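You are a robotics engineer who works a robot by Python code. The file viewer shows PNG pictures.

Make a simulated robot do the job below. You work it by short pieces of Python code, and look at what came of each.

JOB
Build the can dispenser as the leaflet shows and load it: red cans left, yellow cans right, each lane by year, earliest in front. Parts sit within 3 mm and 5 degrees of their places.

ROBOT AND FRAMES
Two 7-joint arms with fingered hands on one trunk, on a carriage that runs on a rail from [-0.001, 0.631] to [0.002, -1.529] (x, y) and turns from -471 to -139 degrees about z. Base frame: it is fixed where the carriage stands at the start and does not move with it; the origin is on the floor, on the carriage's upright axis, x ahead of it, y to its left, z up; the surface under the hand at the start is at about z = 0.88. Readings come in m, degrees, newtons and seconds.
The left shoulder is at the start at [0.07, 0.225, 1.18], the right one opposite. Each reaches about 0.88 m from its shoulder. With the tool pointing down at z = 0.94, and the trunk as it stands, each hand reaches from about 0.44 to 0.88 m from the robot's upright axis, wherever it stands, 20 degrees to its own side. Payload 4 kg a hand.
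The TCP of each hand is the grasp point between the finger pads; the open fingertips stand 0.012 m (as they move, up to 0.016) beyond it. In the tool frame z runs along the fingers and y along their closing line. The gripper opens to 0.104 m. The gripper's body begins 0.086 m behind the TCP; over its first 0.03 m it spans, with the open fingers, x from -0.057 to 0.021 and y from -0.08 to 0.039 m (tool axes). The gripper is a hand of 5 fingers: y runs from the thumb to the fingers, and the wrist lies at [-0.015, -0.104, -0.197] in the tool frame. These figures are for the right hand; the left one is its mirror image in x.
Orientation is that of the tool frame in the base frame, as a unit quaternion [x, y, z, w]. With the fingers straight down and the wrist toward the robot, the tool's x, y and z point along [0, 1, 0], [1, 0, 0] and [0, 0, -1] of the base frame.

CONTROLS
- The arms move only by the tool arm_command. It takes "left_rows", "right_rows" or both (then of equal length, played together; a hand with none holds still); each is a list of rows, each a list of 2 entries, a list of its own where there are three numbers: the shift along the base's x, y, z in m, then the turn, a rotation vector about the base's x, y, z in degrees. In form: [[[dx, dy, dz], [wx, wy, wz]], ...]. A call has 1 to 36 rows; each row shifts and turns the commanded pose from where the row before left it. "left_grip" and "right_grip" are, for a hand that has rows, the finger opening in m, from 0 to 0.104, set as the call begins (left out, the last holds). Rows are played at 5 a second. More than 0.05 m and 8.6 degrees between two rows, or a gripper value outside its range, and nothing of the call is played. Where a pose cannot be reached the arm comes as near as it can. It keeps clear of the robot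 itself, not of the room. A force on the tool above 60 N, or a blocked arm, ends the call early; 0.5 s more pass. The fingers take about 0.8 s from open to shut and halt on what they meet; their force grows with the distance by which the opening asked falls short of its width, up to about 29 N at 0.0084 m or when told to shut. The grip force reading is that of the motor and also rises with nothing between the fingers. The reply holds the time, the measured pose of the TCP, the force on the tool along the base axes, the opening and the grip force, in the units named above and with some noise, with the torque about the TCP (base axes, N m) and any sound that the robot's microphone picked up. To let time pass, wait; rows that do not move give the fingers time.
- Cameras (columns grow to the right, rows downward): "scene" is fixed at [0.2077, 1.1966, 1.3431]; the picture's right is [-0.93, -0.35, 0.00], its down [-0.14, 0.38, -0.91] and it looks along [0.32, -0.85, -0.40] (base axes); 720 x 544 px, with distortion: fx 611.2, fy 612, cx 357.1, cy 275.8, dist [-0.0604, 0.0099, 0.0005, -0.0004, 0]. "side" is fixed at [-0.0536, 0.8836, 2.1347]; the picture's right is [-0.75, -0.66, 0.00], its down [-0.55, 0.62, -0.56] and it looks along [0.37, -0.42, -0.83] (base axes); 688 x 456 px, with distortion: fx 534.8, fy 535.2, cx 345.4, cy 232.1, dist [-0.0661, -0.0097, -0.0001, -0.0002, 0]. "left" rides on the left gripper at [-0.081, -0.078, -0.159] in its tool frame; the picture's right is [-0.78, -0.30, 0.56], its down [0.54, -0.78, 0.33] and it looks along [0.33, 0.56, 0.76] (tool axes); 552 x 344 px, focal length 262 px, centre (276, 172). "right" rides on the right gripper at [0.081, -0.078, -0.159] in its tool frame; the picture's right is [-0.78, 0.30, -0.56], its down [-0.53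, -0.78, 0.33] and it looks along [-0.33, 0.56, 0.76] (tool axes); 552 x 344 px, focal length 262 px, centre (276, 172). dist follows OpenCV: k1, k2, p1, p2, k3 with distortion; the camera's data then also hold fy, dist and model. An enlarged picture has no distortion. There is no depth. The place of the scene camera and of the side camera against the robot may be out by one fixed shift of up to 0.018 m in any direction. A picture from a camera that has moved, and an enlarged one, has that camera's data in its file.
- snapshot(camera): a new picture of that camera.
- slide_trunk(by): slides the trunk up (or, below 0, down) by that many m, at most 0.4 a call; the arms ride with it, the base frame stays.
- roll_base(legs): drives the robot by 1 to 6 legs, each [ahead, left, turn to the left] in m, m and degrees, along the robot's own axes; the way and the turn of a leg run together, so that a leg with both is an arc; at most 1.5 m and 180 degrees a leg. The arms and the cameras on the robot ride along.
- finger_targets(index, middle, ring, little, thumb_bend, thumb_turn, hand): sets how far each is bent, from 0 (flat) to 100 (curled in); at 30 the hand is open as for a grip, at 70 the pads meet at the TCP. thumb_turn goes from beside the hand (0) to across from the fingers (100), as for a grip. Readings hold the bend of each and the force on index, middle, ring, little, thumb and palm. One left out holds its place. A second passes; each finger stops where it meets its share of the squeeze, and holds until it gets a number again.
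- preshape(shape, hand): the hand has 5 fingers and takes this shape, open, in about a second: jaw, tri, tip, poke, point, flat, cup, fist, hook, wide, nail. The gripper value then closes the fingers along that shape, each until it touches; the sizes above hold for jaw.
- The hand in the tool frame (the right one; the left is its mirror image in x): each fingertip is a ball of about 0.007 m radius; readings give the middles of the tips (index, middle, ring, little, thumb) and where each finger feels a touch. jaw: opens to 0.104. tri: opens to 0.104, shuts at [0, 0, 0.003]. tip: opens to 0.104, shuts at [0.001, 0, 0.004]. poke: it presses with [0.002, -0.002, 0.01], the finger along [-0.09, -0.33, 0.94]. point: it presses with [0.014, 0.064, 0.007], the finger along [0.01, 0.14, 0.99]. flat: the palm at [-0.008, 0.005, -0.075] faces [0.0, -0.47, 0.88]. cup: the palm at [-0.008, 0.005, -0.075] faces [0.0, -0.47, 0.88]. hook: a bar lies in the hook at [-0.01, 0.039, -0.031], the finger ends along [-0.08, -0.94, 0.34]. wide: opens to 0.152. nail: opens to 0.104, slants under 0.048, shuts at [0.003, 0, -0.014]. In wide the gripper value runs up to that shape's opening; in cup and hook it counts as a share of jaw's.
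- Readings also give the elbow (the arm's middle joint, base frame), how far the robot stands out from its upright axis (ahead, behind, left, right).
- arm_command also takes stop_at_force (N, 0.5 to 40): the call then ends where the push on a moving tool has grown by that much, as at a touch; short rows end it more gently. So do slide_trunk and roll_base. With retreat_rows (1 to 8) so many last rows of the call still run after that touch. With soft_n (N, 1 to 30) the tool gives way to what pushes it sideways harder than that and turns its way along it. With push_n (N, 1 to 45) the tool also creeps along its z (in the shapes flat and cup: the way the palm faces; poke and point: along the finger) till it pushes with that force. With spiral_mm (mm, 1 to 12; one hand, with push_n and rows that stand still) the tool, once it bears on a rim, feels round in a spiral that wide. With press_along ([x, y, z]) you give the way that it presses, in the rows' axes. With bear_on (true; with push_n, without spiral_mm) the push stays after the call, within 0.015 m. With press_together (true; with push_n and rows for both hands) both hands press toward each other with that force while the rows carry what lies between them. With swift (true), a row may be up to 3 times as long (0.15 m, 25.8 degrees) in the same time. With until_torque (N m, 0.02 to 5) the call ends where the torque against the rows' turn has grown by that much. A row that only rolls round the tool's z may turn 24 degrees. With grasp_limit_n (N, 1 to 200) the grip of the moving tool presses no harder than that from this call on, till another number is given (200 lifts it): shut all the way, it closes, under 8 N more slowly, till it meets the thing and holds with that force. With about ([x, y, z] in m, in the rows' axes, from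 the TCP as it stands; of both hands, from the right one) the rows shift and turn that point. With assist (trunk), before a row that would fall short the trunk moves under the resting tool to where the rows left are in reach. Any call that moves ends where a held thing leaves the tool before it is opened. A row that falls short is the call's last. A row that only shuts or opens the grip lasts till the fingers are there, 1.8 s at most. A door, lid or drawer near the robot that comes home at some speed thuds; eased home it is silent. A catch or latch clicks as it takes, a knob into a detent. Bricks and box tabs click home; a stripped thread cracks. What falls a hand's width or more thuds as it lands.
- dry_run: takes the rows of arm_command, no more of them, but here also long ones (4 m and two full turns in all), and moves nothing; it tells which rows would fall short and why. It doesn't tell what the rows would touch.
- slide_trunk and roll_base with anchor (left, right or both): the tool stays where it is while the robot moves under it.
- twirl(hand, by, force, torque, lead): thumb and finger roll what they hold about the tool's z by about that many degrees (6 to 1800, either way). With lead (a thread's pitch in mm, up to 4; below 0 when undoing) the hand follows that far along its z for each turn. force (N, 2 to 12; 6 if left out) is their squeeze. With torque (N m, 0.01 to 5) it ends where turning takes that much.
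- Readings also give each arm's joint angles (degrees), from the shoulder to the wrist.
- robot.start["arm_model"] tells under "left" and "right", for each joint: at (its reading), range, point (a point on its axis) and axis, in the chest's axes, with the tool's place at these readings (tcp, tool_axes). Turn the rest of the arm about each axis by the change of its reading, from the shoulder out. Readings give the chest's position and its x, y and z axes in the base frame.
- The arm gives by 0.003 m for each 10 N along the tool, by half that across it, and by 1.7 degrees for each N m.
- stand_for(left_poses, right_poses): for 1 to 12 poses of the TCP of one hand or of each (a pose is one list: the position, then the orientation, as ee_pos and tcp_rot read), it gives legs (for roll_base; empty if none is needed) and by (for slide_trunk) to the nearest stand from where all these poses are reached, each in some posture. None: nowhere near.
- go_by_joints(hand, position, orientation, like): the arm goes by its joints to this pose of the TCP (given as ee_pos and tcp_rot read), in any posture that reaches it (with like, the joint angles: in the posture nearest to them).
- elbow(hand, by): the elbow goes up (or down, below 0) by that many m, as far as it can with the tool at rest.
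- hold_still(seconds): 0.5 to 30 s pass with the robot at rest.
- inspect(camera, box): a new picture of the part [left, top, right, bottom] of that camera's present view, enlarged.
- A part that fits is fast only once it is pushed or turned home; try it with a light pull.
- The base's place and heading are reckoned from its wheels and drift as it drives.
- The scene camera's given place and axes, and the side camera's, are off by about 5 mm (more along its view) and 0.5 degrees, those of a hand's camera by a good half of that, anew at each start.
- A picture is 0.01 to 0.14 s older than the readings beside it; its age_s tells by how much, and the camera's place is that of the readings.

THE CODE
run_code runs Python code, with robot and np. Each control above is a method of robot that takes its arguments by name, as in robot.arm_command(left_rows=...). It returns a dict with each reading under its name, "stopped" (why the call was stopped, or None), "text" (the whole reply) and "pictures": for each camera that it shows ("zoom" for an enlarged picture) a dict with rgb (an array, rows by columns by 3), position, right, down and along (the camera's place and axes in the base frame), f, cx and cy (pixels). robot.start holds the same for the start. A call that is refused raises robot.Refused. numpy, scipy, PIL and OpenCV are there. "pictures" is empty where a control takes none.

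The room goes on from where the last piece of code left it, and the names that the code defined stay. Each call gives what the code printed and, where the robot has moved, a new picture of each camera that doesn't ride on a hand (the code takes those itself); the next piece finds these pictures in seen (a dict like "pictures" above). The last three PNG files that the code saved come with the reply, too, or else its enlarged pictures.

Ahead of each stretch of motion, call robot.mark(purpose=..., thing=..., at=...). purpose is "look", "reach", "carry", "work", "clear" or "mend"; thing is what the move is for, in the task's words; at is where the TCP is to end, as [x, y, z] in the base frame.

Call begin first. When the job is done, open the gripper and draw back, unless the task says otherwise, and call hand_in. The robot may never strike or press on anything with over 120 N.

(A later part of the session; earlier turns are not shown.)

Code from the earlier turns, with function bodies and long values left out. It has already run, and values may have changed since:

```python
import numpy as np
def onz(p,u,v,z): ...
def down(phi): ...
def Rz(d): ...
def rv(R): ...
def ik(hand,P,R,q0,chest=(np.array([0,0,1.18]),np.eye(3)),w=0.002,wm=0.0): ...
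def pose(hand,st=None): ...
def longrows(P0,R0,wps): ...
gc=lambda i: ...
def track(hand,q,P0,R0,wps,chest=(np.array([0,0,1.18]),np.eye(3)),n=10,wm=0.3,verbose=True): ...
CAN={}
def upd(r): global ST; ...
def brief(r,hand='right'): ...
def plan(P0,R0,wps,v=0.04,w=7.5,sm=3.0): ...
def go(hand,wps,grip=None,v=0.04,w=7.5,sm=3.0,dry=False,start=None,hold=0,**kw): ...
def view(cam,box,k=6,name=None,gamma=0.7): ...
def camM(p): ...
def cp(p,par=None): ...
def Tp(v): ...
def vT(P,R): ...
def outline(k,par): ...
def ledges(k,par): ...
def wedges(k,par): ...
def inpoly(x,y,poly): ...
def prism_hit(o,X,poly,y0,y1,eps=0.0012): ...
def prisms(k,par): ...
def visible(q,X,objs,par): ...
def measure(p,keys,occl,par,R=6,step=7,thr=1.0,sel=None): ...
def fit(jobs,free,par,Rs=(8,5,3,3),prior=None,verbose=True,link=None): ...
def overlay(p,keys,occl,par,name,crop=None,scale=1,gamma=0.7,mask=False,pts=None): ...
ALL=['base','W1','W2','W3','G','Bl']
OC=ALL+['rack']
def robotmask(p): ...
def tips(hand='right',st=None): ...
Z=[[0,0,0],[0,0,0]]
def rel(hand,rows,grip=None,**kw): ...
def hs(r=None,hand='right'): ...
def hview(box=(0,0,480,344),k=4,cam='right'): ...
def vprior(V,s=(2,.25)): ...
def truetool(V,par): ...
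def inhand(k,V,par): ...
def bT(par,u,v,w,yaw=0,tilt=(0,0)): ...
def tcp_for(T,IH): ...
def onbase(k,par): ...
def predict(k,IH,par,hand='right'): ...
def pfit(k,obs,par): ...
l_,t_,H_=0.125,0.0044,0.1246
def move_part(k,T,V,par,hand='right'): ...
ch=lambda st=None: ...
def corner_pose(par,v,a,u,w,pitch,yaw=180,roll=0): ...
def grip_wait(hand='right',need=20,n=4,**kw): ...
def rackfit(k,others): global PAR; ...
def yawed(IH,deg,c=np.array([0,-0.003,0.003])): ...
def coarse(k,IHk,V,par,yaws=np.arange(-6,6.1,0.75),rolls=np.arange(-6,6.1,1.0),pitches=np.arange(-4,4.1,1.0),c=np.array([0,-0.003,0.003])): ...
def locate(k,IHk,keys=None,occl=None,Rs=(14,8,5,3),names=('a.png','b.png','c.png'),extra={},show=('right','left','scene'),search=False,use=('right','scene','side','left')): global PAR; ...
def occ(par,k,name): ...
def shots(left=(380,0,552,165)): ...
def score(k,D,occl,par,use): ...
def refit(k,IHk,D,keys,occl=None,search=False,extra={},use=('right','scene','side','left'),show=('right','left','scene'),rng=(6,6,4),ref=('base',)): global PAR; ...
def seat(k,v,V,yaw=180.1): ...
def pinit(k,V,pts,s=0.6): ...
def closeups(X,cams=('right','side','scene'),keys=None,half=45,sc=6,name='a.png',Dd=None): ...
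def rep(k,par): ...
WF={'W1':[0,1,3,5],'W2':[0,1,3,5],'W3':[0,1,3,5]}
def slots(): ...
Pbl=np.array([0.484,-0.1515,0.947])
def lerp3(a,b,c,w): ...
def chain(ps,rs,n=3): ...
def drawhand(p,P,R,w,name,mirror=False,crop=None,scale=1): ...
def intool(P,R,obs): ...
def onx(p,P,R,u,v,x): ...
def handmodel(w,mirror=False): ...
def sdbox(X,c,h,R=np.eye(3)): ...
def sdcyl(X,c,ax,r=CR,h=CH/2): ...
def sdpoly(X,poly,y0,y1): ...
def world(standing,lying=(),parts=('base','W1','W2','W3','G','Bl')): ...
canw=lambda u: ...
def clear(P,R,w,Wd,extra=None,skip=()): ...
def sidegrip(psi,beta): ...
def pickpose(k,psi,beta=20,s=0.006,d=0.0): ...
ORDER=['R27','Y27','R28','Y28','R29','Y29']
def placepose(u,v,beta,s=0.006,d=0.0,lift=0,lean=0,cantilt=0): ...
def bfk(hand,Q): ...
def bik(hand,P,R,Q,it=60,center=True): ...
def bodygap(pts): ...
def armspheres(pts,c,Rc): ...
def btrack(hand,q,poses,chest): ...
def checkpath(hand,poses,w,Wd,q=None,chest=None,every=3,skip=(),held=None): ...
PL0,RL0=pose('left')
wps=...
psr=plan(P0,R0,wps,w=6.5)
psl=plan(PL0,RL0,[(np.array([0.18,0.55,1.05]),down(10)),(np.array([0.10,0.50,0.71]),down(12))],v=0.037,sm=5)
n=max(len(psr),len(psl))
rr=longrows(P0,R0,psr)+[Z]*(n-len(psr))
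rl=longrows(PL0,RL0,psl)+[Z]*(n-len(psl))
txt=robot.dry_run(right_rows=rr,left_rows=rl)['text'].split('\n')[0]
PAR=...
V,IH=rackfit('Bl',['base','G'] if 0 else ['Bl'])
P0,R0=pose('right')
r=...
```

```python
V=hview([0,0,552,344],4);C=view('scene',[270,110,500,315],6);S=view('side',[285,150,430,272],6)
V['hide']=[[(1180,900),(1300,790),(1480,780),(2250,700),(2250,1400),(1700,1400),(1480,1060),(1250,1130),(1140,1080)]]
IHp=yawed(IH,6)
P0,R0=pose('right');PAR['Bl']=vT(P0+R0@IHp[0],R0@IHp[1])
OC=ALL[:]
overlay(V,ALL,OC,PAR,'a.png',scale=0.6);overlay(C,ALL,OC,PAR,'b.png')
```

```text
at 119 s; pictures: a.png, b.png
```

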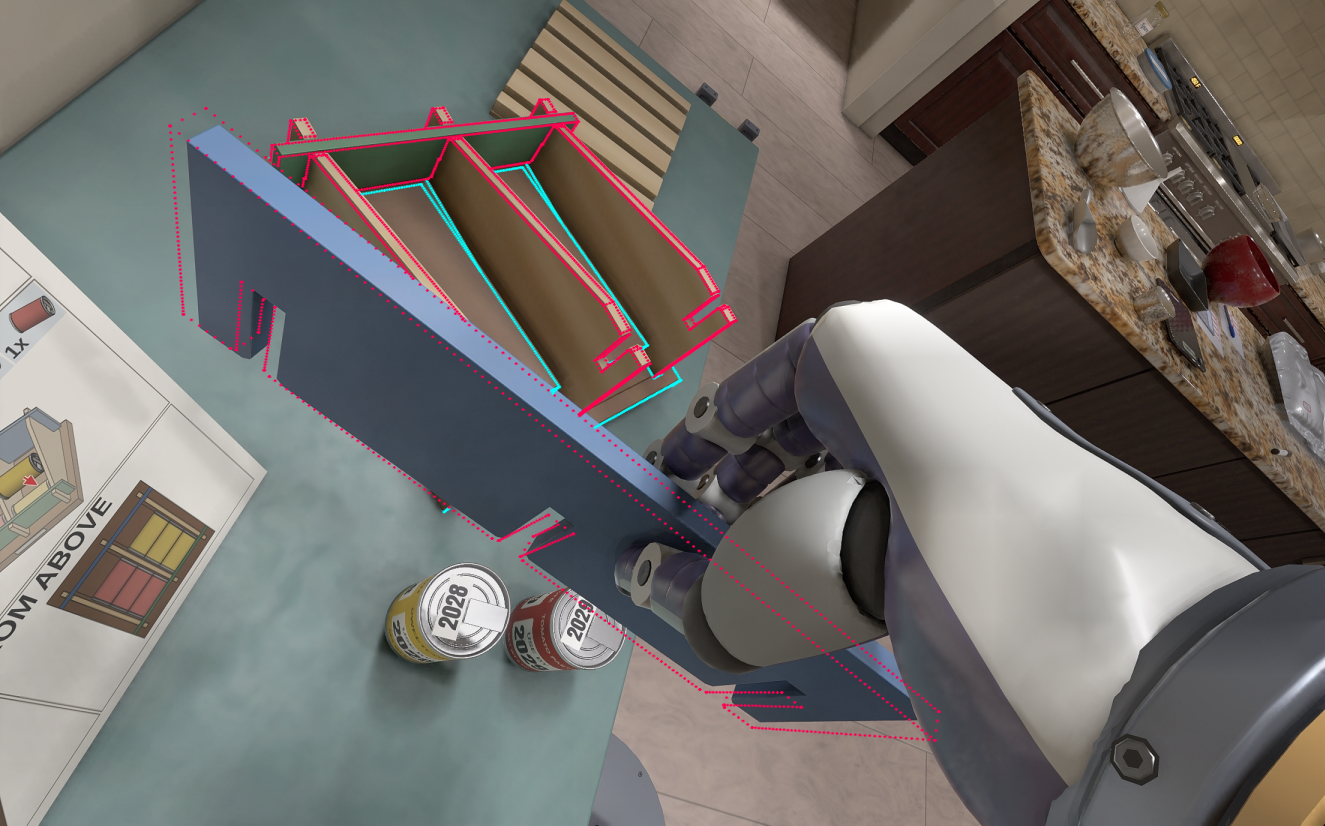

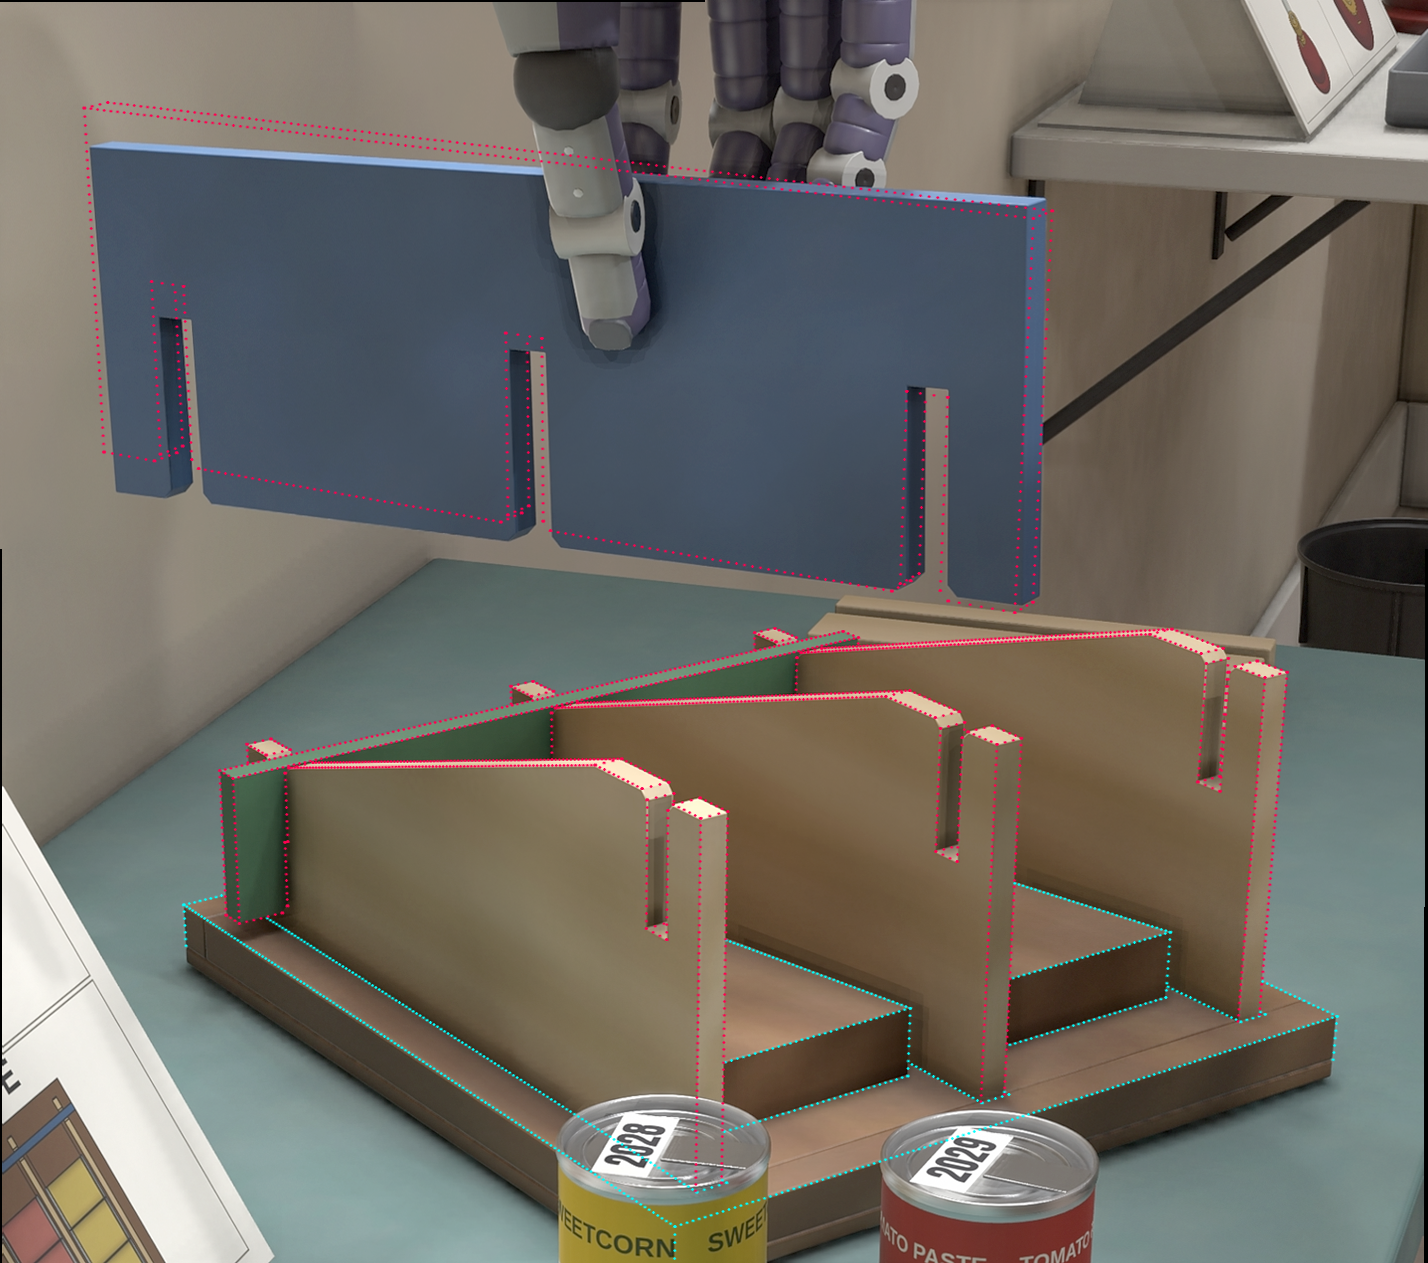

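```python
FX=['base','W1','W2','W3','G']
C['hide']=[[(550,1090),(1110,1100),(1110,1270),(550,1270)]]
PAR=fit([(V,FX,OC)],{'v_'+V['id']:None},PAR,Rs=(10,6,3),prior=vprior(V,(3,.3)))
Hb=0.0841
Pt=pfit('Bl',[(V,(l_,t_,Hb),np.array((188,142))/.6),(V,(l_,-t_,Hb),np.array((220,125))/.6),(V,(l_,t_,0),np.array((199,326))/.6),(V,(-l_,t_,0),np.array((760,721))/.6),(C,(l_,t_,Hb),(90,149)),(C,(l_,t_,0),(116,491)),(C,(-l_,t_,Hb),(1028,206)),(C,(-l_,t_,0),(1024,605))],PAR)
PAR=fit([(V,FX+['Bl'],OC),(C,FX+['Bl'],OC),(S,FX,OC)],{'Bl':None,'ldim':None,'v_'+V['id']:None},Pt,Rs=(8,5,3),prior=vprior(V,(3,.3)))
IH=inhand('Bl',V,PAR);print(IH,truetool(V,PAR)[0]-pose('right')[0])
print(onz(cp(V),462/.6,610/.6,0.963),CAN['Y28'])
Pg,Rg=tcp_for(bT(PAR,-105.6,0.3,124,90),IH);P0,R0=pose('right')
wps=[(Pg+[0.005,0.02,0.045],Rg,0.03,6),(Pg,Rg,0.015)]
ps=plan(P0,R0,wps)
w2=ps+[(Pg-[0,0,0.1],Rg)]
print(robot.dry_run(right_rows=longrows(P0,R0,w2))['text'].split('\n')[0],Pg)
T=checkpath('right',w2,0.002,world(ORDER,parts=FX))
```

```text
right:808pts med 0.22
v_V57 [ 0.82  2.24  0.55  0.06  0.07 -0.05] +- [1.   0.47 0.58 0.07 0.09 0.07]
pfit [ 491.9601  433.6135 1113.2587    1.6125    2.8613  -12.6865] 1.9
right:1439pts med 0.28  scene:1943pts med 0.42  side:746pts med 0.41
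Bl [ 492.29  433.82 1113.32    1.53    2.82  -12.71] +- [0.11 0.27 0.12 0.08 0.04 0.05]
ldim [249.53   8.75  84.53  44.86   9.95] +- [0.19 0.06 0.11 0.23 0.13]
v_V57 [ 1.27  1.95  0.01  0.04  0.08 -0.12] +- [0.27 0.36 0.2  0.03 0.04 0.03]
(array([0.0236, 0.0012, 0.0644]), array([[ 0.9898,  0.1346,  0.0478],
       [ 0.1331, -0.9906,  0.0323],
       [ 0.0517, -0.0256, -0.9983]])) [0.0009 0.0022 0.0001]
[0.4635 0.4363 0.963 ] [0.4602 0.4362 0.9629]
every row is in reach [0.4214 0.2202 1.0884]
  0 [0.467 0.432 1.177] [ 115.   20. -121.  105.  -81.   99.  -15.] err 0.0 margin 16 elbow [0.34 0.27 1.51] (175, 'W1', 'index')
  3 [0.459 0.393 1.168] [ 118.   27. -125.  115.  -92.   94.  -24.] err 0.0 margin 21 elbow [0.32 0.23 1.52] (153, 'W1', 'index')
  6 [0.448 0.342 1.157] [ 117.   42. -128.  126. -110.   91.  -39.] err 0.0 margin 18 elbow [0.27 0.16 1.49] (136, 'W1', 'index')
  9 [0.437 0.292 1.145] [ 113.   62. -126.  133. -129.   85.  -63.] err 0.0 margin 11 elbow [0.19 0.09 1.44] (124, 'W2', 'middle')
  12 [0.427 0.245 1.13 ] [ 106.   79. -120.  133. -138.   72.  -89.] err 0.0 margin 11 elbow [0.1  0.06 1.39] (107, 'W2', 'thumb')
  15 [0.422 0.224 1.097] [  95.   83. -114.  130. -143.   65.  -93.] err 0.0 margin 14 elbow [0.08 0.06 1.38] (76, 'W2', 'index')
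  18 [0.421 0.22  0.988] [  77.   76. -116.  121. -161.   56.  -78.] err 0.0 margin 3 elbow [0.11 0.06 1.35] (4, 'W2', 'index')
 worst (4, 'W2', 'index', 18) min margin 3 max err 0.0 max step 17.0
at 119 s; pictures: scene, side
```

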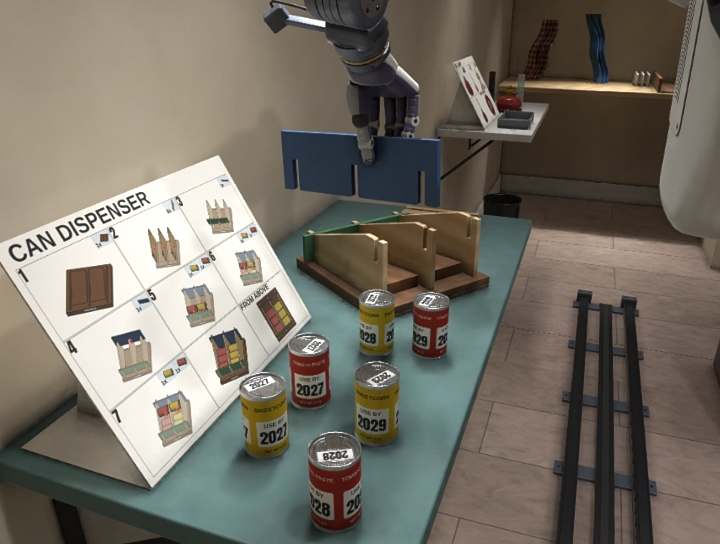

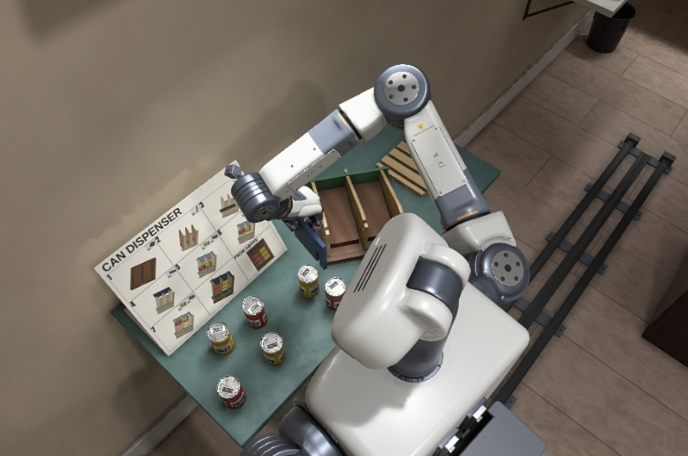

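```python
DR=np.array([0.001,0.002,0])
Pg,Rg=tcp_for(bT(PAR,-105.6,0.3,122,90),IH);Pg=Pg-DR
wps=[(Pg+[0.005,0.02,0.045],Rg,0.03,6),(Pg,Rg,0.015)]
r=go('right',wps,hold=1)
def shots():
    V=hview();S=view('side',[295,150,430,272],6);C=view('scene',[290,150,510,315],6)
    V['hide']=[[(1180,900),(1300,790),(1480,780),(1950,700),(1950,1400),(1700,1400),(1480,1060),(1250,1130),(1140,1080)]]
    C['hide']=[[(430,850),(990,860),(990,1040),(430,1040)]]
    PAR['v_'+V['id']][:3]=DR*1000
    return V,{'right':V,'scene':C,'side':S}
def vprior(V,s=(2,.25)): return {'v_'+V['id']:(np.r_[DR*1000,0,0,0],np.array([s[0]]*3+[s[1]]*3))}
def refit(k,IHk,D,keys,occl=None,search=False,extra={},use=('right','scene','side'),show=('right','scene'),rng=(6,6,4),ref=('base',)):
    global PAR
    occl=occl or OC;V=D['right'];Pt=dict(PAR);Pt['v_'+V['id']]=np.r_[DR*1000,0,0,0]
    P,R=truetool(V,Pt);Pt[k]=vT(P+R@IHk[0],R@IHk[1])
    Pt=fit([(V,list(ref),occl)],{'v_'+V['id']:None},Pt,Rs=(14,8,4),prior=vprior(V,(1,.12)),verbose=False)
    cands=[(IHk,(6,3)),(IHk,(14,8,4)),(IHk,(24,14,8,4))]
    if search:
        c1=coarse(k,IHk,V,Pt,np.arange(-rng[0],rng[0]+.1,0.75),np.arange(-rng[1],rng[1]+.1,1.0),np.arange(-rng[2],rng[2]+.1,1.0));cands+=[(c1,(14,8,4)),(c1,(24,14,8,4))]
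    res=[];P,R=truetool(V,Pt)
    for I,Rs in cands:
        p2=dict(Pt);p2[k]=vT(P+R@I[0],R@I[1])
        p2=fit([(D[c],[k],occl) for c in use],{k:None},p2,Rs=Rs,verbose=False);res.append((score(k,D,occl,p2,use),p2))
    print('scores',[round(s) for s,_ in res]);Pt=max(res,key=lambda x:x[0])[1]
    Pt=fit([(D[c],keys,occl) for c in use],{k:None,'v_'+V['id']:None,**extra},Pt,Rs=(8,5,3),prior=vprior(V,(1,.12)))
    PAR=Pt;rep(k,PAR)
    for n,c in zip(('a.png','b.png','c.png'),show): overlay(D[c],keys,occl,PAR,n,scale=0.6 if c=='right' else 0.8)
    return inhand(k,V,PAR)
V,D=shots();IH=refit('Bl',IH,D,ALL,search=True,rng=(3,3,2),ref=FX,extra=WF,show=('right','scene','side'));print(IH);slots()
```

```text
stop: None t 122.7 P [0.4209 0.217  1.0851] phi -28.29 z [ 0.0508  0.028  -0.9983] F [0.6, 0.7, -1.1] M [-0.02, 0.03, 0.02] w 0.0004 gf 29.4 ff [15.6, 6.7, 3.3, 0.9, 26.5, 0.0] q [106.5, 83.6, -128.6, 129.6, -144.2, 61.7, -91.6] chest [-0.0015, 0.6269, 1.3805]
coarse [(np.float64(7.15), np.float64(1.5), np.float64(2.0), np.float64(-2.0)), (np.float64(7.07), np.float64(1.5), np.float64(3.0), np.float64(-2.0))]
scores [690, 972, 972, 972, 972]
right:1678pts med 0.25  scene:1538pts med 0.41  side:870pts med 0.36
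Bl [ 433.41  238.14 1023.15    0.53    0.51   53.07] +- [0.06 0.13 0.09 0.06 0.05 0.04]
v_V58 [ 1.23  0.86 -0.18 -0.13  0.05 -0.11] +- [0.19 0.3  0.13 0.05 0.03 0.03]
W1 [582.   262.64 886.92   0.03   0.   143.92] +- [0.18 0.22 0.16 0.05]
W2 [521.86 180.18 886.82   0.08   0.   143.91] +- [0.17 0.27 0.14 0.07]
W3 [462.29  98.4  886.72   0.06   0.   144.18] +- [0.72 1.04 0.2  0.53]
Bl on base [-106.12   -4.98  121.93] roll,pitch,yaw [ 0.53  0.51 89.16] ends [-104.63   97.    121.02] [-107.61 -106.97  122.84]
(array([ 0.0209, -0.0016,  0.063 ]), array([[ 0.9872,  0.1502,  0.0537],
       [ 0.148 , -0.9881,  0.0422],
       [ 0.0594, -0.0337, -0.9977]]))
W1 roll 0.03 front slot [104.66 102.42  57.3 ] back slot [-105.64  102.4   110.4 ]
W2 roll 0.08 front slot [104.64   0.41  57.2 ] back slot [-105.66    0.45  110.3 ]
W3 roll 0.06 front slot [ 104.69 -100.3    57.1 ] back slot [-105.61 -101.27  110.2 ]
at 123 s; pictures: scene, side, a.png, b.png, c.png
```

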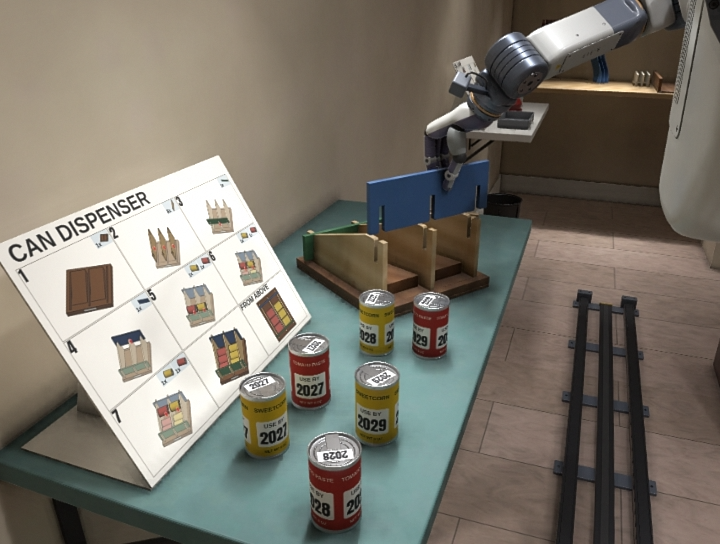

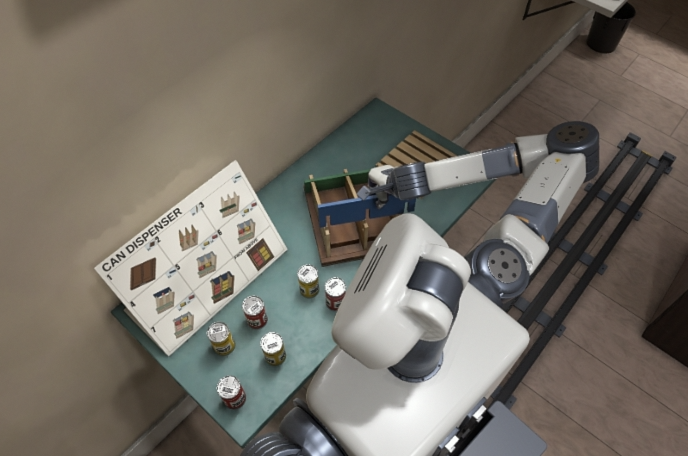

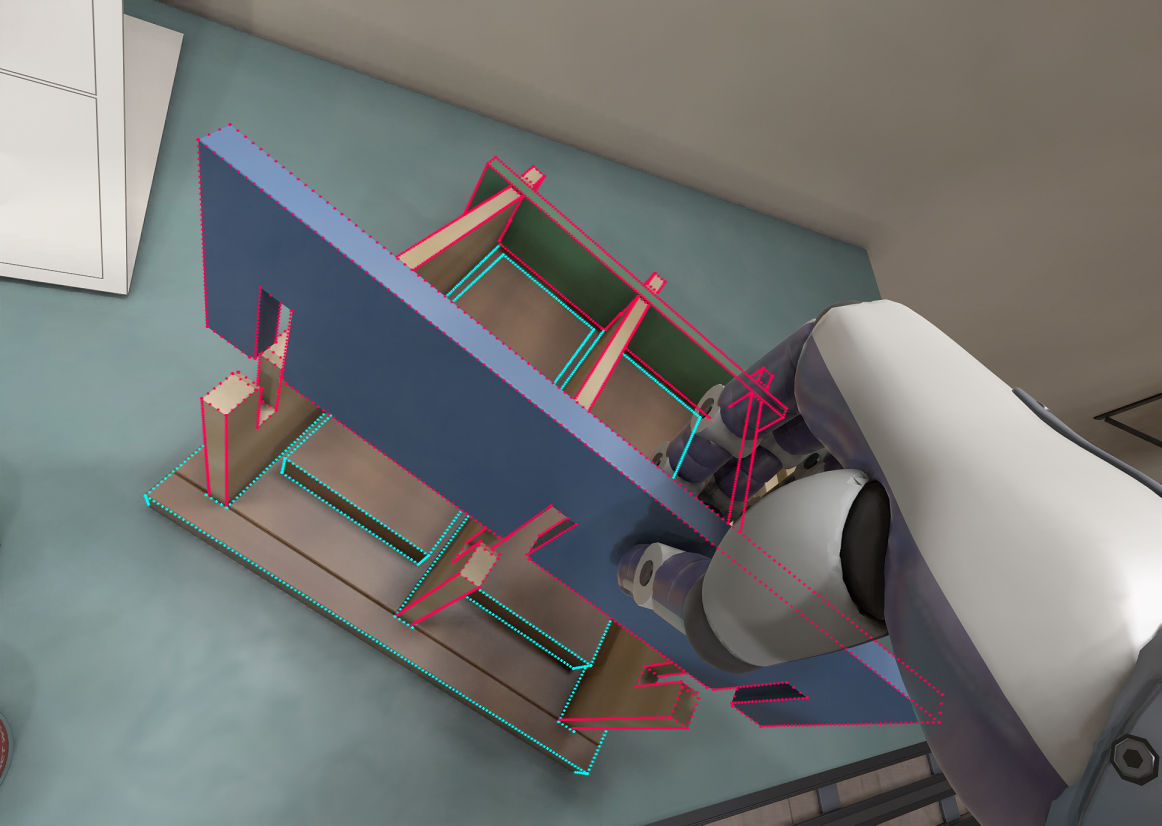

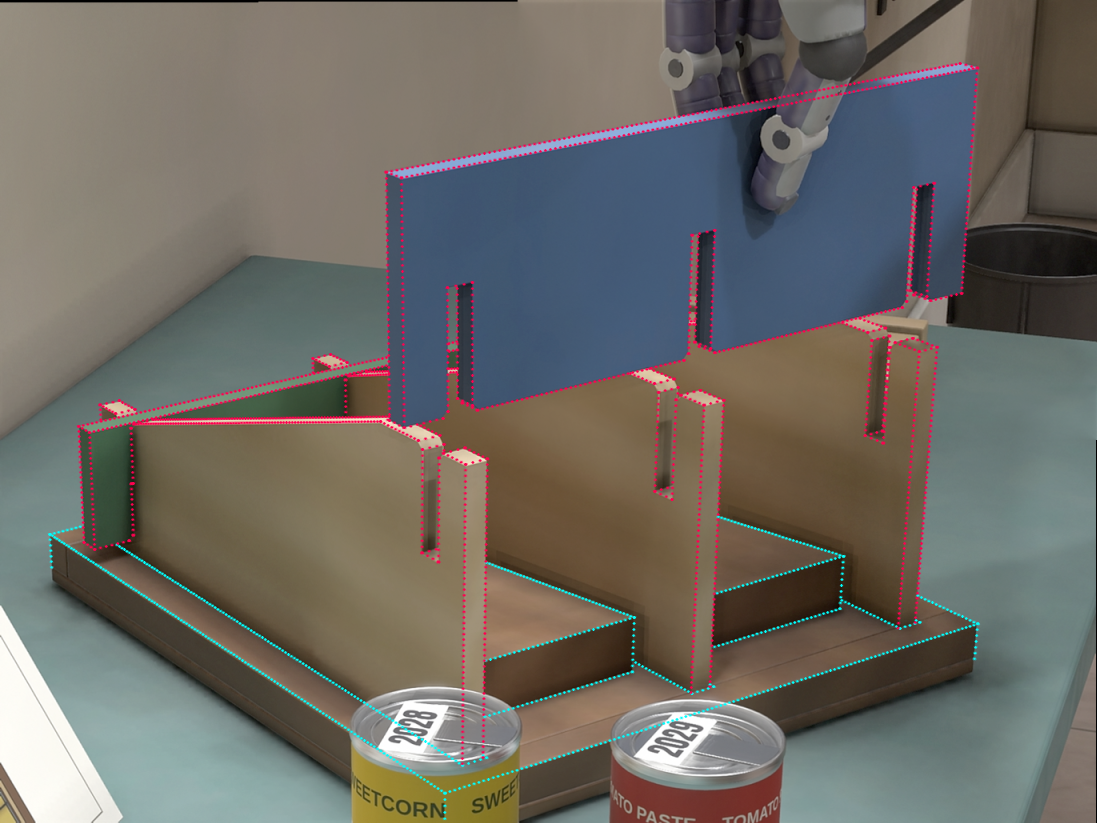

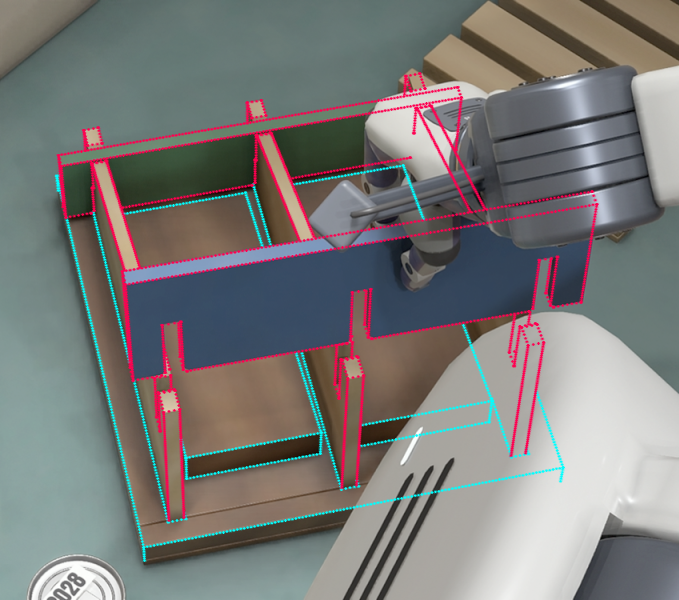

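```python
PAR['W3']=np.array([461.95,97.7,886.72,-0.07,0,143.8]);WF2={'W1':[3],'W2':[3],'W3':[3]}
Pb,Rb=move_part('Bl',bT(PAR,-105.65,0.4,114,90.05,(0,0.3)),V,PAR)
r=go('right',[(Pb,Rb)],v=0.003,w=0.5,sm=2,hold=1)
kwb=dict(ref=FX,extra=WF2)
V,D=shots();IH=refit('Bl',IH,D,ALL,**kwb);print(IH);slots()
```

```text
stop: None t 124.3 P [0.4234 0.2196 1.0781] phi -27.22 z [ 0.0574  0.021  -0.9981] F [0.2, -0.2, -1.1] M [-0.02, 0.03, -0.02] w 0.0004 gf 28.8 ff [15.7, 6.9, 3.0, 1.2, 26.7, 0.0] q [105.0, 82.2, -129.0, 129.1, -146.6, 60.6, -89.7] chest [-0.0016, 0.6269, 1.3805]
scores [1096, 1096, 1096]
right:1699pts med 0.29  scene:1519pts med 0.41  side:870pts med 0.29
Bl [ 436.7   241.96 1015.6    -0.33    0.3    54.3 ] +- [0.06 0.09 0.08 0.06 0.04 0.03]
v_V59 [ 0.69  1.29 -0.16 -0.07  0.15  0.02] +- [0.17 0.24 0.13 0.04 0.03 0.03]
W1 [582.   262.64 886.92   0.02   0.   143.92] +- [0.05]
W2 [521.86 180.18 886.82   0.06   0.   143.91] +- [0.05]
W3 [461.95  97.7  886.72  -0.02   0.   143.8 ] +- [0.07]
Bl on base [-105.72    0.04  114.38] roll,pitch,yaw [-0.33  0.3  90.39] ends [-106.42  102.04  113.85] [-105.02 -101.95  114.91]
(array([ 0.0222, -0.0006,  0.0634]), array([[ 0.9876,  0.1491,  0.0486],
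       [ 0.1476, -0.9884,  0.0348],
       [ 0.0532, -0.0272, -0.9982]]))
W1 roll 0.02 front slot [104.66 102.41  57.3 ] back slot [-105.64  102.37  110.4 ]
W2 roll 0.06 front slot [104.64   0.38  57.2 ] back slot [-105.66    0.41  110.3 ]
W3 roll -0.02 front slot [ 104.83 -101.87   57.1 ] back slot [-105.47 -101.51  110.2 ]
at 124 s; pictures: scene, side, a.png, b.png
```

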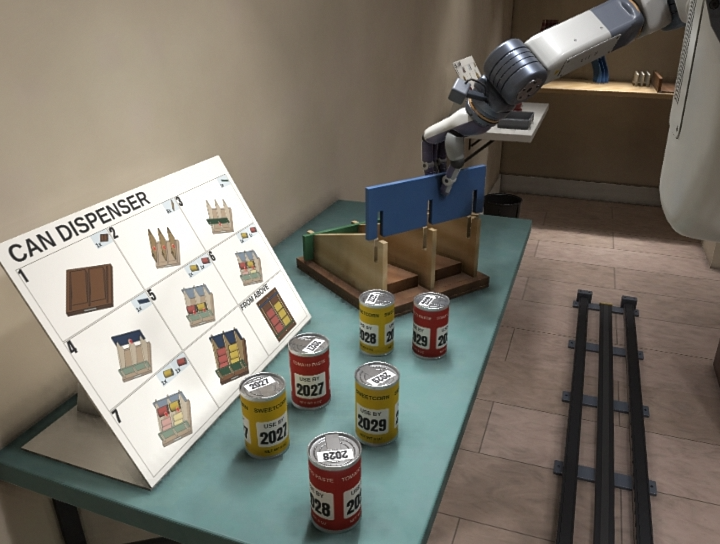

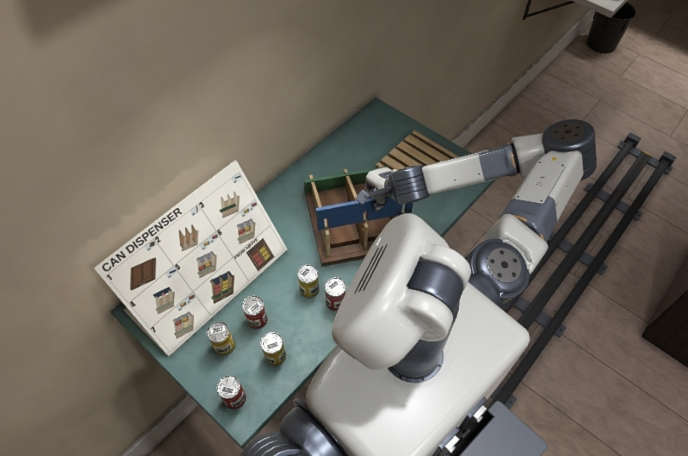

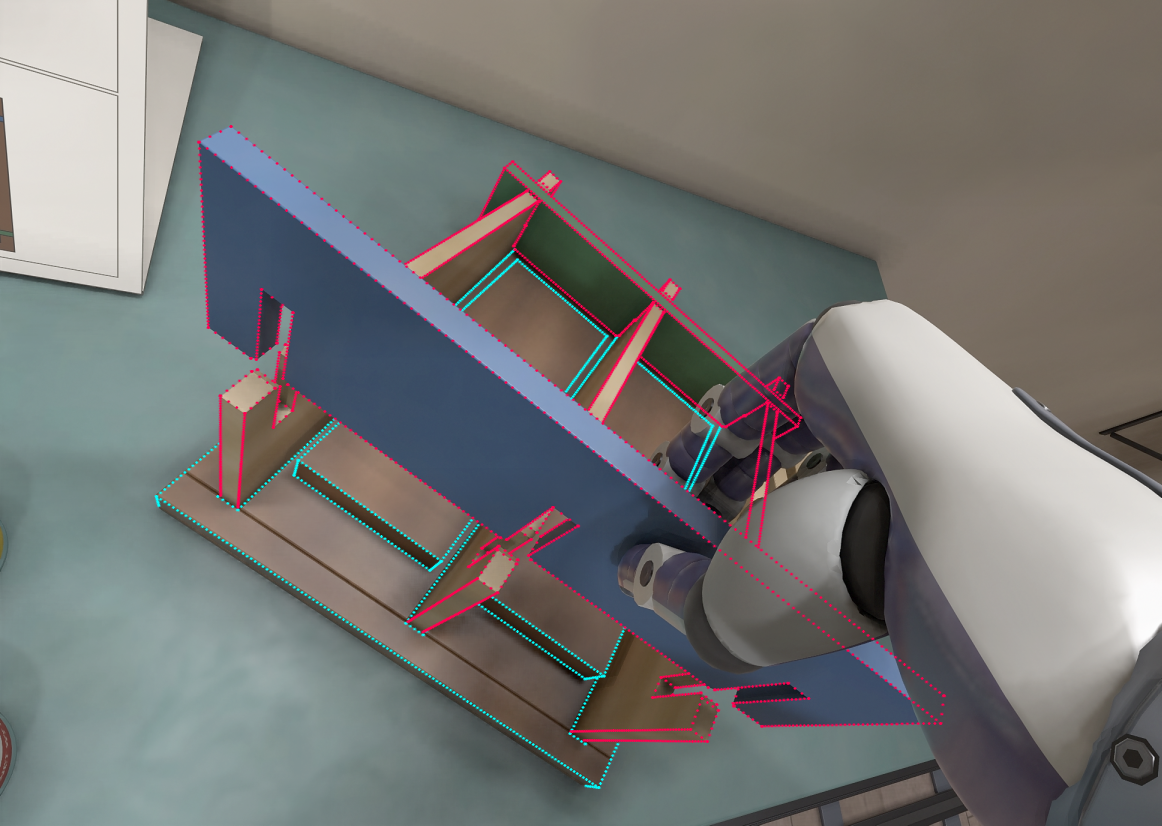

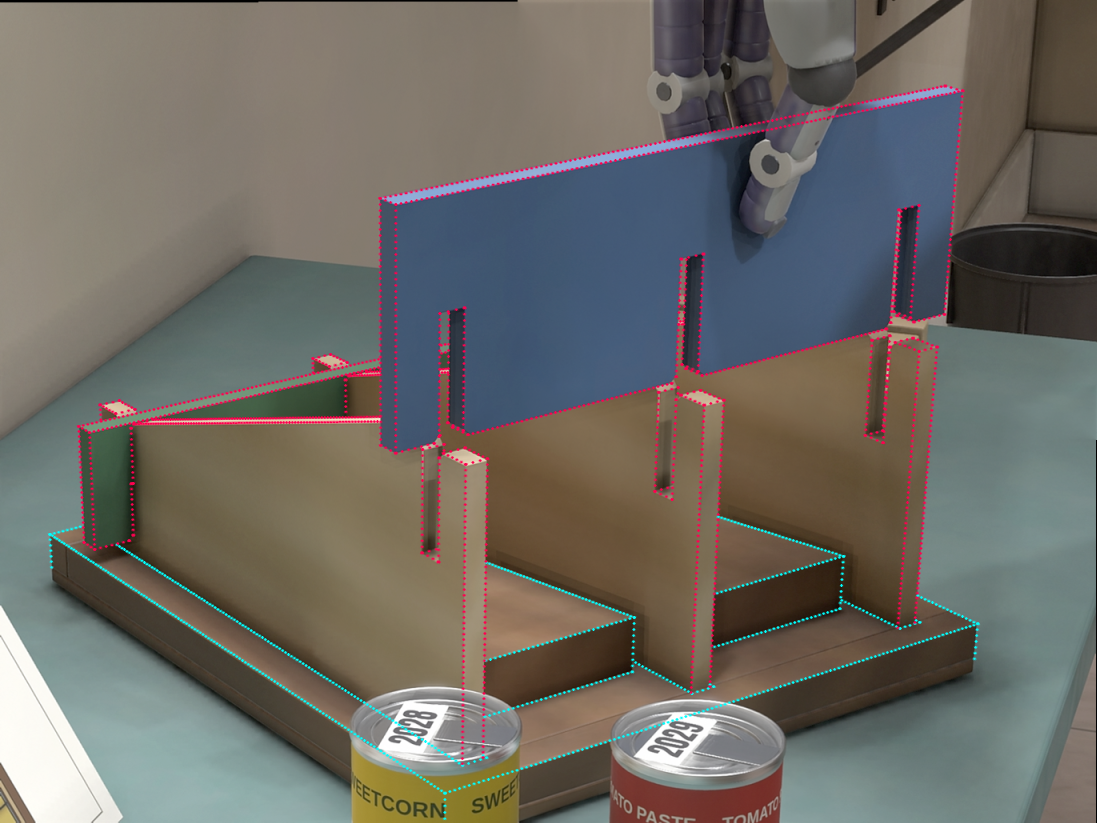

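```python
import inspect as _i
print(pose('right'))
print({k:(np.round(v,4) if hasattr(v,'__len__') else v) for k,v in PAR.items()})
```

```text
(array([0.4234, 0.2196, 1.0781]), array([[ 0.4553,  0.8885,  0.0574],
       [ 0.8892, -0.457 ,  0.021 ],
       [ 0.0449,  0.0415, -0.9981]]))
{'cam_scene': array([  0.2324, -10.9669,  -7.2957,  -0.0754,   0.2661,   0.5199]), 'cam_side': array([-0.1838,  0.5717, -8.564 ,  0.1363,  0.2152, -0.0163]), 'cam_right': array([-1.9575, -0.8834, -0.0688, -0.0413, -0.1112,  0.0372]), 'cam_left': array([ 2.0495, -2.2679, -1.169 , -0.0763, -0.1179,  0.2693]), 'base': array([522.0941, 179.6434, 901.2207,   0.    ,   0.    , -36.0959]), 'bdim': array([279.9191, 248.7782, 252.8637, 102.2136,  10.2119,  79.6705,
       100.8165, -99.7413,  21.9522,  21.    ]), 'wdim': array([249.9436,   8.8549, 124.7272,  71.6357,  15.0119,   9.6606,
         2.4697,  84.6219,  45.748 ,  75.265 ]), 'gdim': array([250.1388,   8.6982,  49.6135,  24.0877,   9.9875]), 'ldim': array([249.5263,   8.7511,  84.5291,  44.8629,   9.9499]), 'W1': array([581.9996, 262.6372, 886.9207,   0.0209,   0.    , 143.919 ]), 'W2': array([521.8588, 180.1824, 886.8207,   0.059 ,   0.    , 143.911 ]), 'W3': array([461.95  ,  97.7   , 886.72  ,  -0.0237,   0.    , 143.8   ]), 'G': array([606.7101, 118.3208, 908.4207,   0.    ,   0.    ,  53.9541]), 'Bl': array([ 436.6954,  241.9621, 1015.5994,   -0.3321,    0.2973,   54.2983]), 'rack': array([509.3976, -28.1567, 884.3269,   0.    ,   0.    ,  -0.1241]), 'v_V1': array([ 0.5524, -0.3265, -0.433 ,  0.0364, -0.0445,  0.0767]), 'v_V0': array([-0.3547, -0.4029, -0.2965, -0.0201,  0.0334,  0.0024]), 'v_V5': array([-0.5235,  0.655 ,  0.1468,  0.0052,  0.0634, -0.0306]), 'v_V6': array([0., 0., 0., 0., 0., 0.]), 'v_V7': array([0., 0., 0., 0., 0.,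 0.]), 'v_V8': array([-0.387 , -0.0218,  0.1989, -0.0202,  0.0406, -0.061 ]), 'v_L8': array([ 0.1292, -0.1149, -0.4807, -0.0027, -0.0031, -0.0004]), 'v_V9': array([0.342 , 0.6581, 0.3442, 0.0602, 0.0061, 0.0323]), 'v_V10': array([ 0.0505, -0.3035, -0.2209,  0.0264, -0.0093,  0.0008]), 'v_V11': array([ 0.1143,  2.8026,  0.2972,  0.0751,  0.079 , -0.05  ]), 'v_V12': array([ 0.017 , -0.2519, -0.4468, -0.0023, -0.0137,  0.0175]), 'v_V13': array([-0.3144,  1.2615, -0.8298,  0.0572,  0.0856, -0.1556]), 'v_V14': array([ 0.0565, -0.1998, -0.2456,  0.0061, -0.0102,  0.0028]), 'v_V15': array([ 0.2829, -0.2107, -0.0409, -0.0603,  0.0146, -0.0214]), 'v_V16': array([-0.1522,  0.7707, -0.453 , -0.1528, -0.0279, -0.0404]), 'v_V17': array([ 0.1767,  2.7788,  0.3948,  0.0109,  0.0601, -0.0446]), 'v_V18': array([ 0.0325, -0.3881, -0.1323,  0.0462, -0.0171,  0.0249]), 'v_V19': array([-0.1794,  1.5238,  0.4006,  0.1498,  0.0003, -0.0174]), 'v_V20': array([ 0.218 ,  0.006 , -0.1047, -0.0089,  0.0149, -0.0015]), 'W1r': array([509.3976, -28.1567, 884.3269,   0.    ,   0.    ,  -0.1241]), 'W2r': array([ 509.166 , -108.2746,  884.3593,    0.    ,    0.    ,   -0.1387]), 'W1a': array([583.5478, 257.0111, 927.1383,   3.657 ,   1.8395, 138.7225]), 'W1b': array([582.1563, 260.3146, 909.0097,   0.4743,   2.4469, 143.019 ]), 'v_V21': array([-0.3166, -0.0973, -0.2498,  0.0615, -0.0196,  0.0757]), 'v_V22': array([ 0.3019, -0.0195, -0.1087, -0.0082,  0.016 ,  0.0058]), 'v_V23': array([-0.1012,  0.391 ,  0.3861,  0.0816, -0.0662, -0.0539]), 'v_V24': array([ 0.3151,  0.0882, -0.1664, -0.0127,  0.0188, -0.    ]), 'v_V25': array([-0.7314, -0.4182, -0.5586,  0.0648, -0.0027,  0.0072]), 'v_V26': array([ 0.2439,  0.0916, -0.0567, -0.0158,  0.0276,  0.0079]), 'v_V27': array([-0.4339, -0.0123,  0.5733, -0.1289, -0.0081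, -0.1552]), 'v_V28': array([-1.5139,  0.2858,  0.384 , -0.1378, -0.0945, -0.0554]), 'v_V29': array([ 1.2491,  0.8591,  0.0146,  0.0833, -0.0671, -0.097 ]), 'v_V30': array([0., 0., 0., 0., 0., 0.]), 'v_V31': array([-1.0171,  1.03  , -0.512 ,  0.1146, -0.0671,  0.0158]), 'v_V32': array([0., 0., 0., 0., 0., 0.]), 'v_V33': array([-0.1116,  1.8231, -0.5405,  0.0209, -0.0283, -0.022 ]), 'v_V34': array([0., 0., 0., 0., 0., 0.]), 'v_V35': array([-1.1611,  1.7579, -0.2982,  0.044 ,  0.0278, -0.0455]), 'v_V36': array([0., 0., 0., 0., 0., 0.]), 'v_V37': array([-0.1525,  0.0617,  0.7442,  0.0964, -0.0718,  0.0622]), 'v_V38': array([0., 0., 0., 0., 0., 0.]), 'v_V39': array([-0.4116,  0.389 ,  0.2033,  0.0243, -0.0507, -0.0167]), 'v_V40': array([0., 0., 0., 0., 0., 0.]), 'v_V41': array([-0.2416,  1.7613,  0.2571,  0.084 , -0.0281, -0.0793]), 'v_V42': array([0., 0., 0., 0., 0., 0.]), 'v_V43': array([-0.5264,  0.4102, -0.0398, -0.0968, -0.009 ,  0.1398]), 'v_V44': array([-0.0943,  0.0536,  0.4477, -0.0505,  0.0378, -0.1259]), 'v_V45': array([ 0.0049, -0.0515, -0.9859, -0.0292, -0.0586,  0.0276]), 'v_V46': array([ 0.,  0.,  0., -0.,  0.,  0.]), 'v_V47': array([-0.2336,  0.6766,  0.63  , -0.0432,  0.0607,  0.009 ]), 'v_V48': array([0., 0., 0., 0., 0., 0.]), 'v_V49': array([ 0.1372,  1.3767, -1.246 , -0.0697,  0.0322, -0.0454]), 'v_V50': array([-0., -0.,  0., -0., -0., -0.]), 'v_V51': array([-0.8938, -0.2144, -0.8705, -0.1028, -0.03  , -0.0551]), 'v_V52': array([-0., -0.,  0., -0., -0., -0.]), 'v_V53': array([-1.0608,  0.9978,  0.7125, -0.0243, -0.0345, -0.0309]), 'v_V54': array([-0., -0., -0.,  0.,  0.,  0.]), 'Blf': array([436.9427, 242.0989, 926.9207,   0.    ,   0.    ,  53.9041]), 'v_V55': array([-0.7   ,  0.9645, -0.439 , -0.0752, -0.0004, -0.0141]), 'v_V56': array([-1.0087, -0.9119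, -0.5057, -0.0743,  0.0403,  0.5872]), 'v_V57': array([ 1.2692,  1.9511,  0.0088,  0.0352,  0.0759, -0.1213]), 'v_V58': array([ 1.2257,  0.8559, -0.175 , -0.1335,  0.0518, -0.1086]), 'v_V59': array([ 0.6873,  1.2923, -0.1553, -0.074 ,  0.1509,  0.0188])}
at 124 s; pictures: none, as the robot has not moved
```

```python
Pb,Rb=move_part('Bl',bT(PAR,-105.65,0.4,100,90.05,(0,0)),V,PAR)
Pe,Re=move_part('Bl',bT(PAR,-105.65,0.4,25.6,90.05,(0,0)),V,PAR)
print(Pb,Pe)
robot.mark(purpose='work',thing='blue back panel into the back slots of the walls',at=[float(x) for x in Pe])
r=go('right',[(Pb,Rb)],v=0.003,w=0.4,sm=1,hold=1,stop_at_force=4)
V,D=shots(); IH=refit('Bl',IH,D,ALL,**kwb); slots()
```

```text
[0.4236 0.2195 1.0636] [0.4236 0.2195 0.9892]
stop: None t 126.0 P [0.4242 0.2202 1.0642] phi -27.73 z [ 0.0568  0.0297 -0.9979] F [0.1, -1.3, -2.4] M [-0.02, 0.03, 0.0] w 0.0004 gf 28.9 ff [15.6, 6.9, 2.9, 1.1, 26.5, 0.0] q [97.6, 81.4, -124.1, 127.8, -148.8, 59.8, -87.8] chest [-0.0007, 0.6268, 1.3799]
scores [1047, 1045, 1045]
right:1718pts med 0.29  scene:1470pts med 0.39  side:867pts med 0.28
Bl [ 437.34  242.24 1001.22    0.07    0.17   53.65] +- [0.06 0.09 0.08 0.06 0.05 0.03]
v_V60 [-0.21  1.82  0.15 -0.04  0.03 -0.04] +- [0.17 0.23 0.13 0.04 0.03 0.03]
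W1 [582.   262.64 886.92   0.02   0.   143.92] +- [0.05]
W2 [521.86 180.18 886.82   0.08   0.   143.91] +- [0.05]
W3 [461.95  97.7  886.72  -0.05   0.   143.8 ] +- [0.07]
Bl on base [-105.36    0.65  100.  ] roll,pitch,yaw [ 0.07  0.17 89.74] ends [-104.9   102.65   99.69] [-105.82 -101.35  100.3 ]
W1 roll 0.02 front slot [104.66 102.41  57.3 ] back slot [-105.64  102.37  110.4 ]
W2 roll 0.08 front slot [104.64   0.41  57.2 ] back slot [-105.66    0.46  110.3 ]
W3 roll -0.05 front slot [ 104.83 -101.9    57.1 ] back slot [-105.47 -101.56  110.2 ]
at 126 s; pictures: scene, side, a.png, b.png
```

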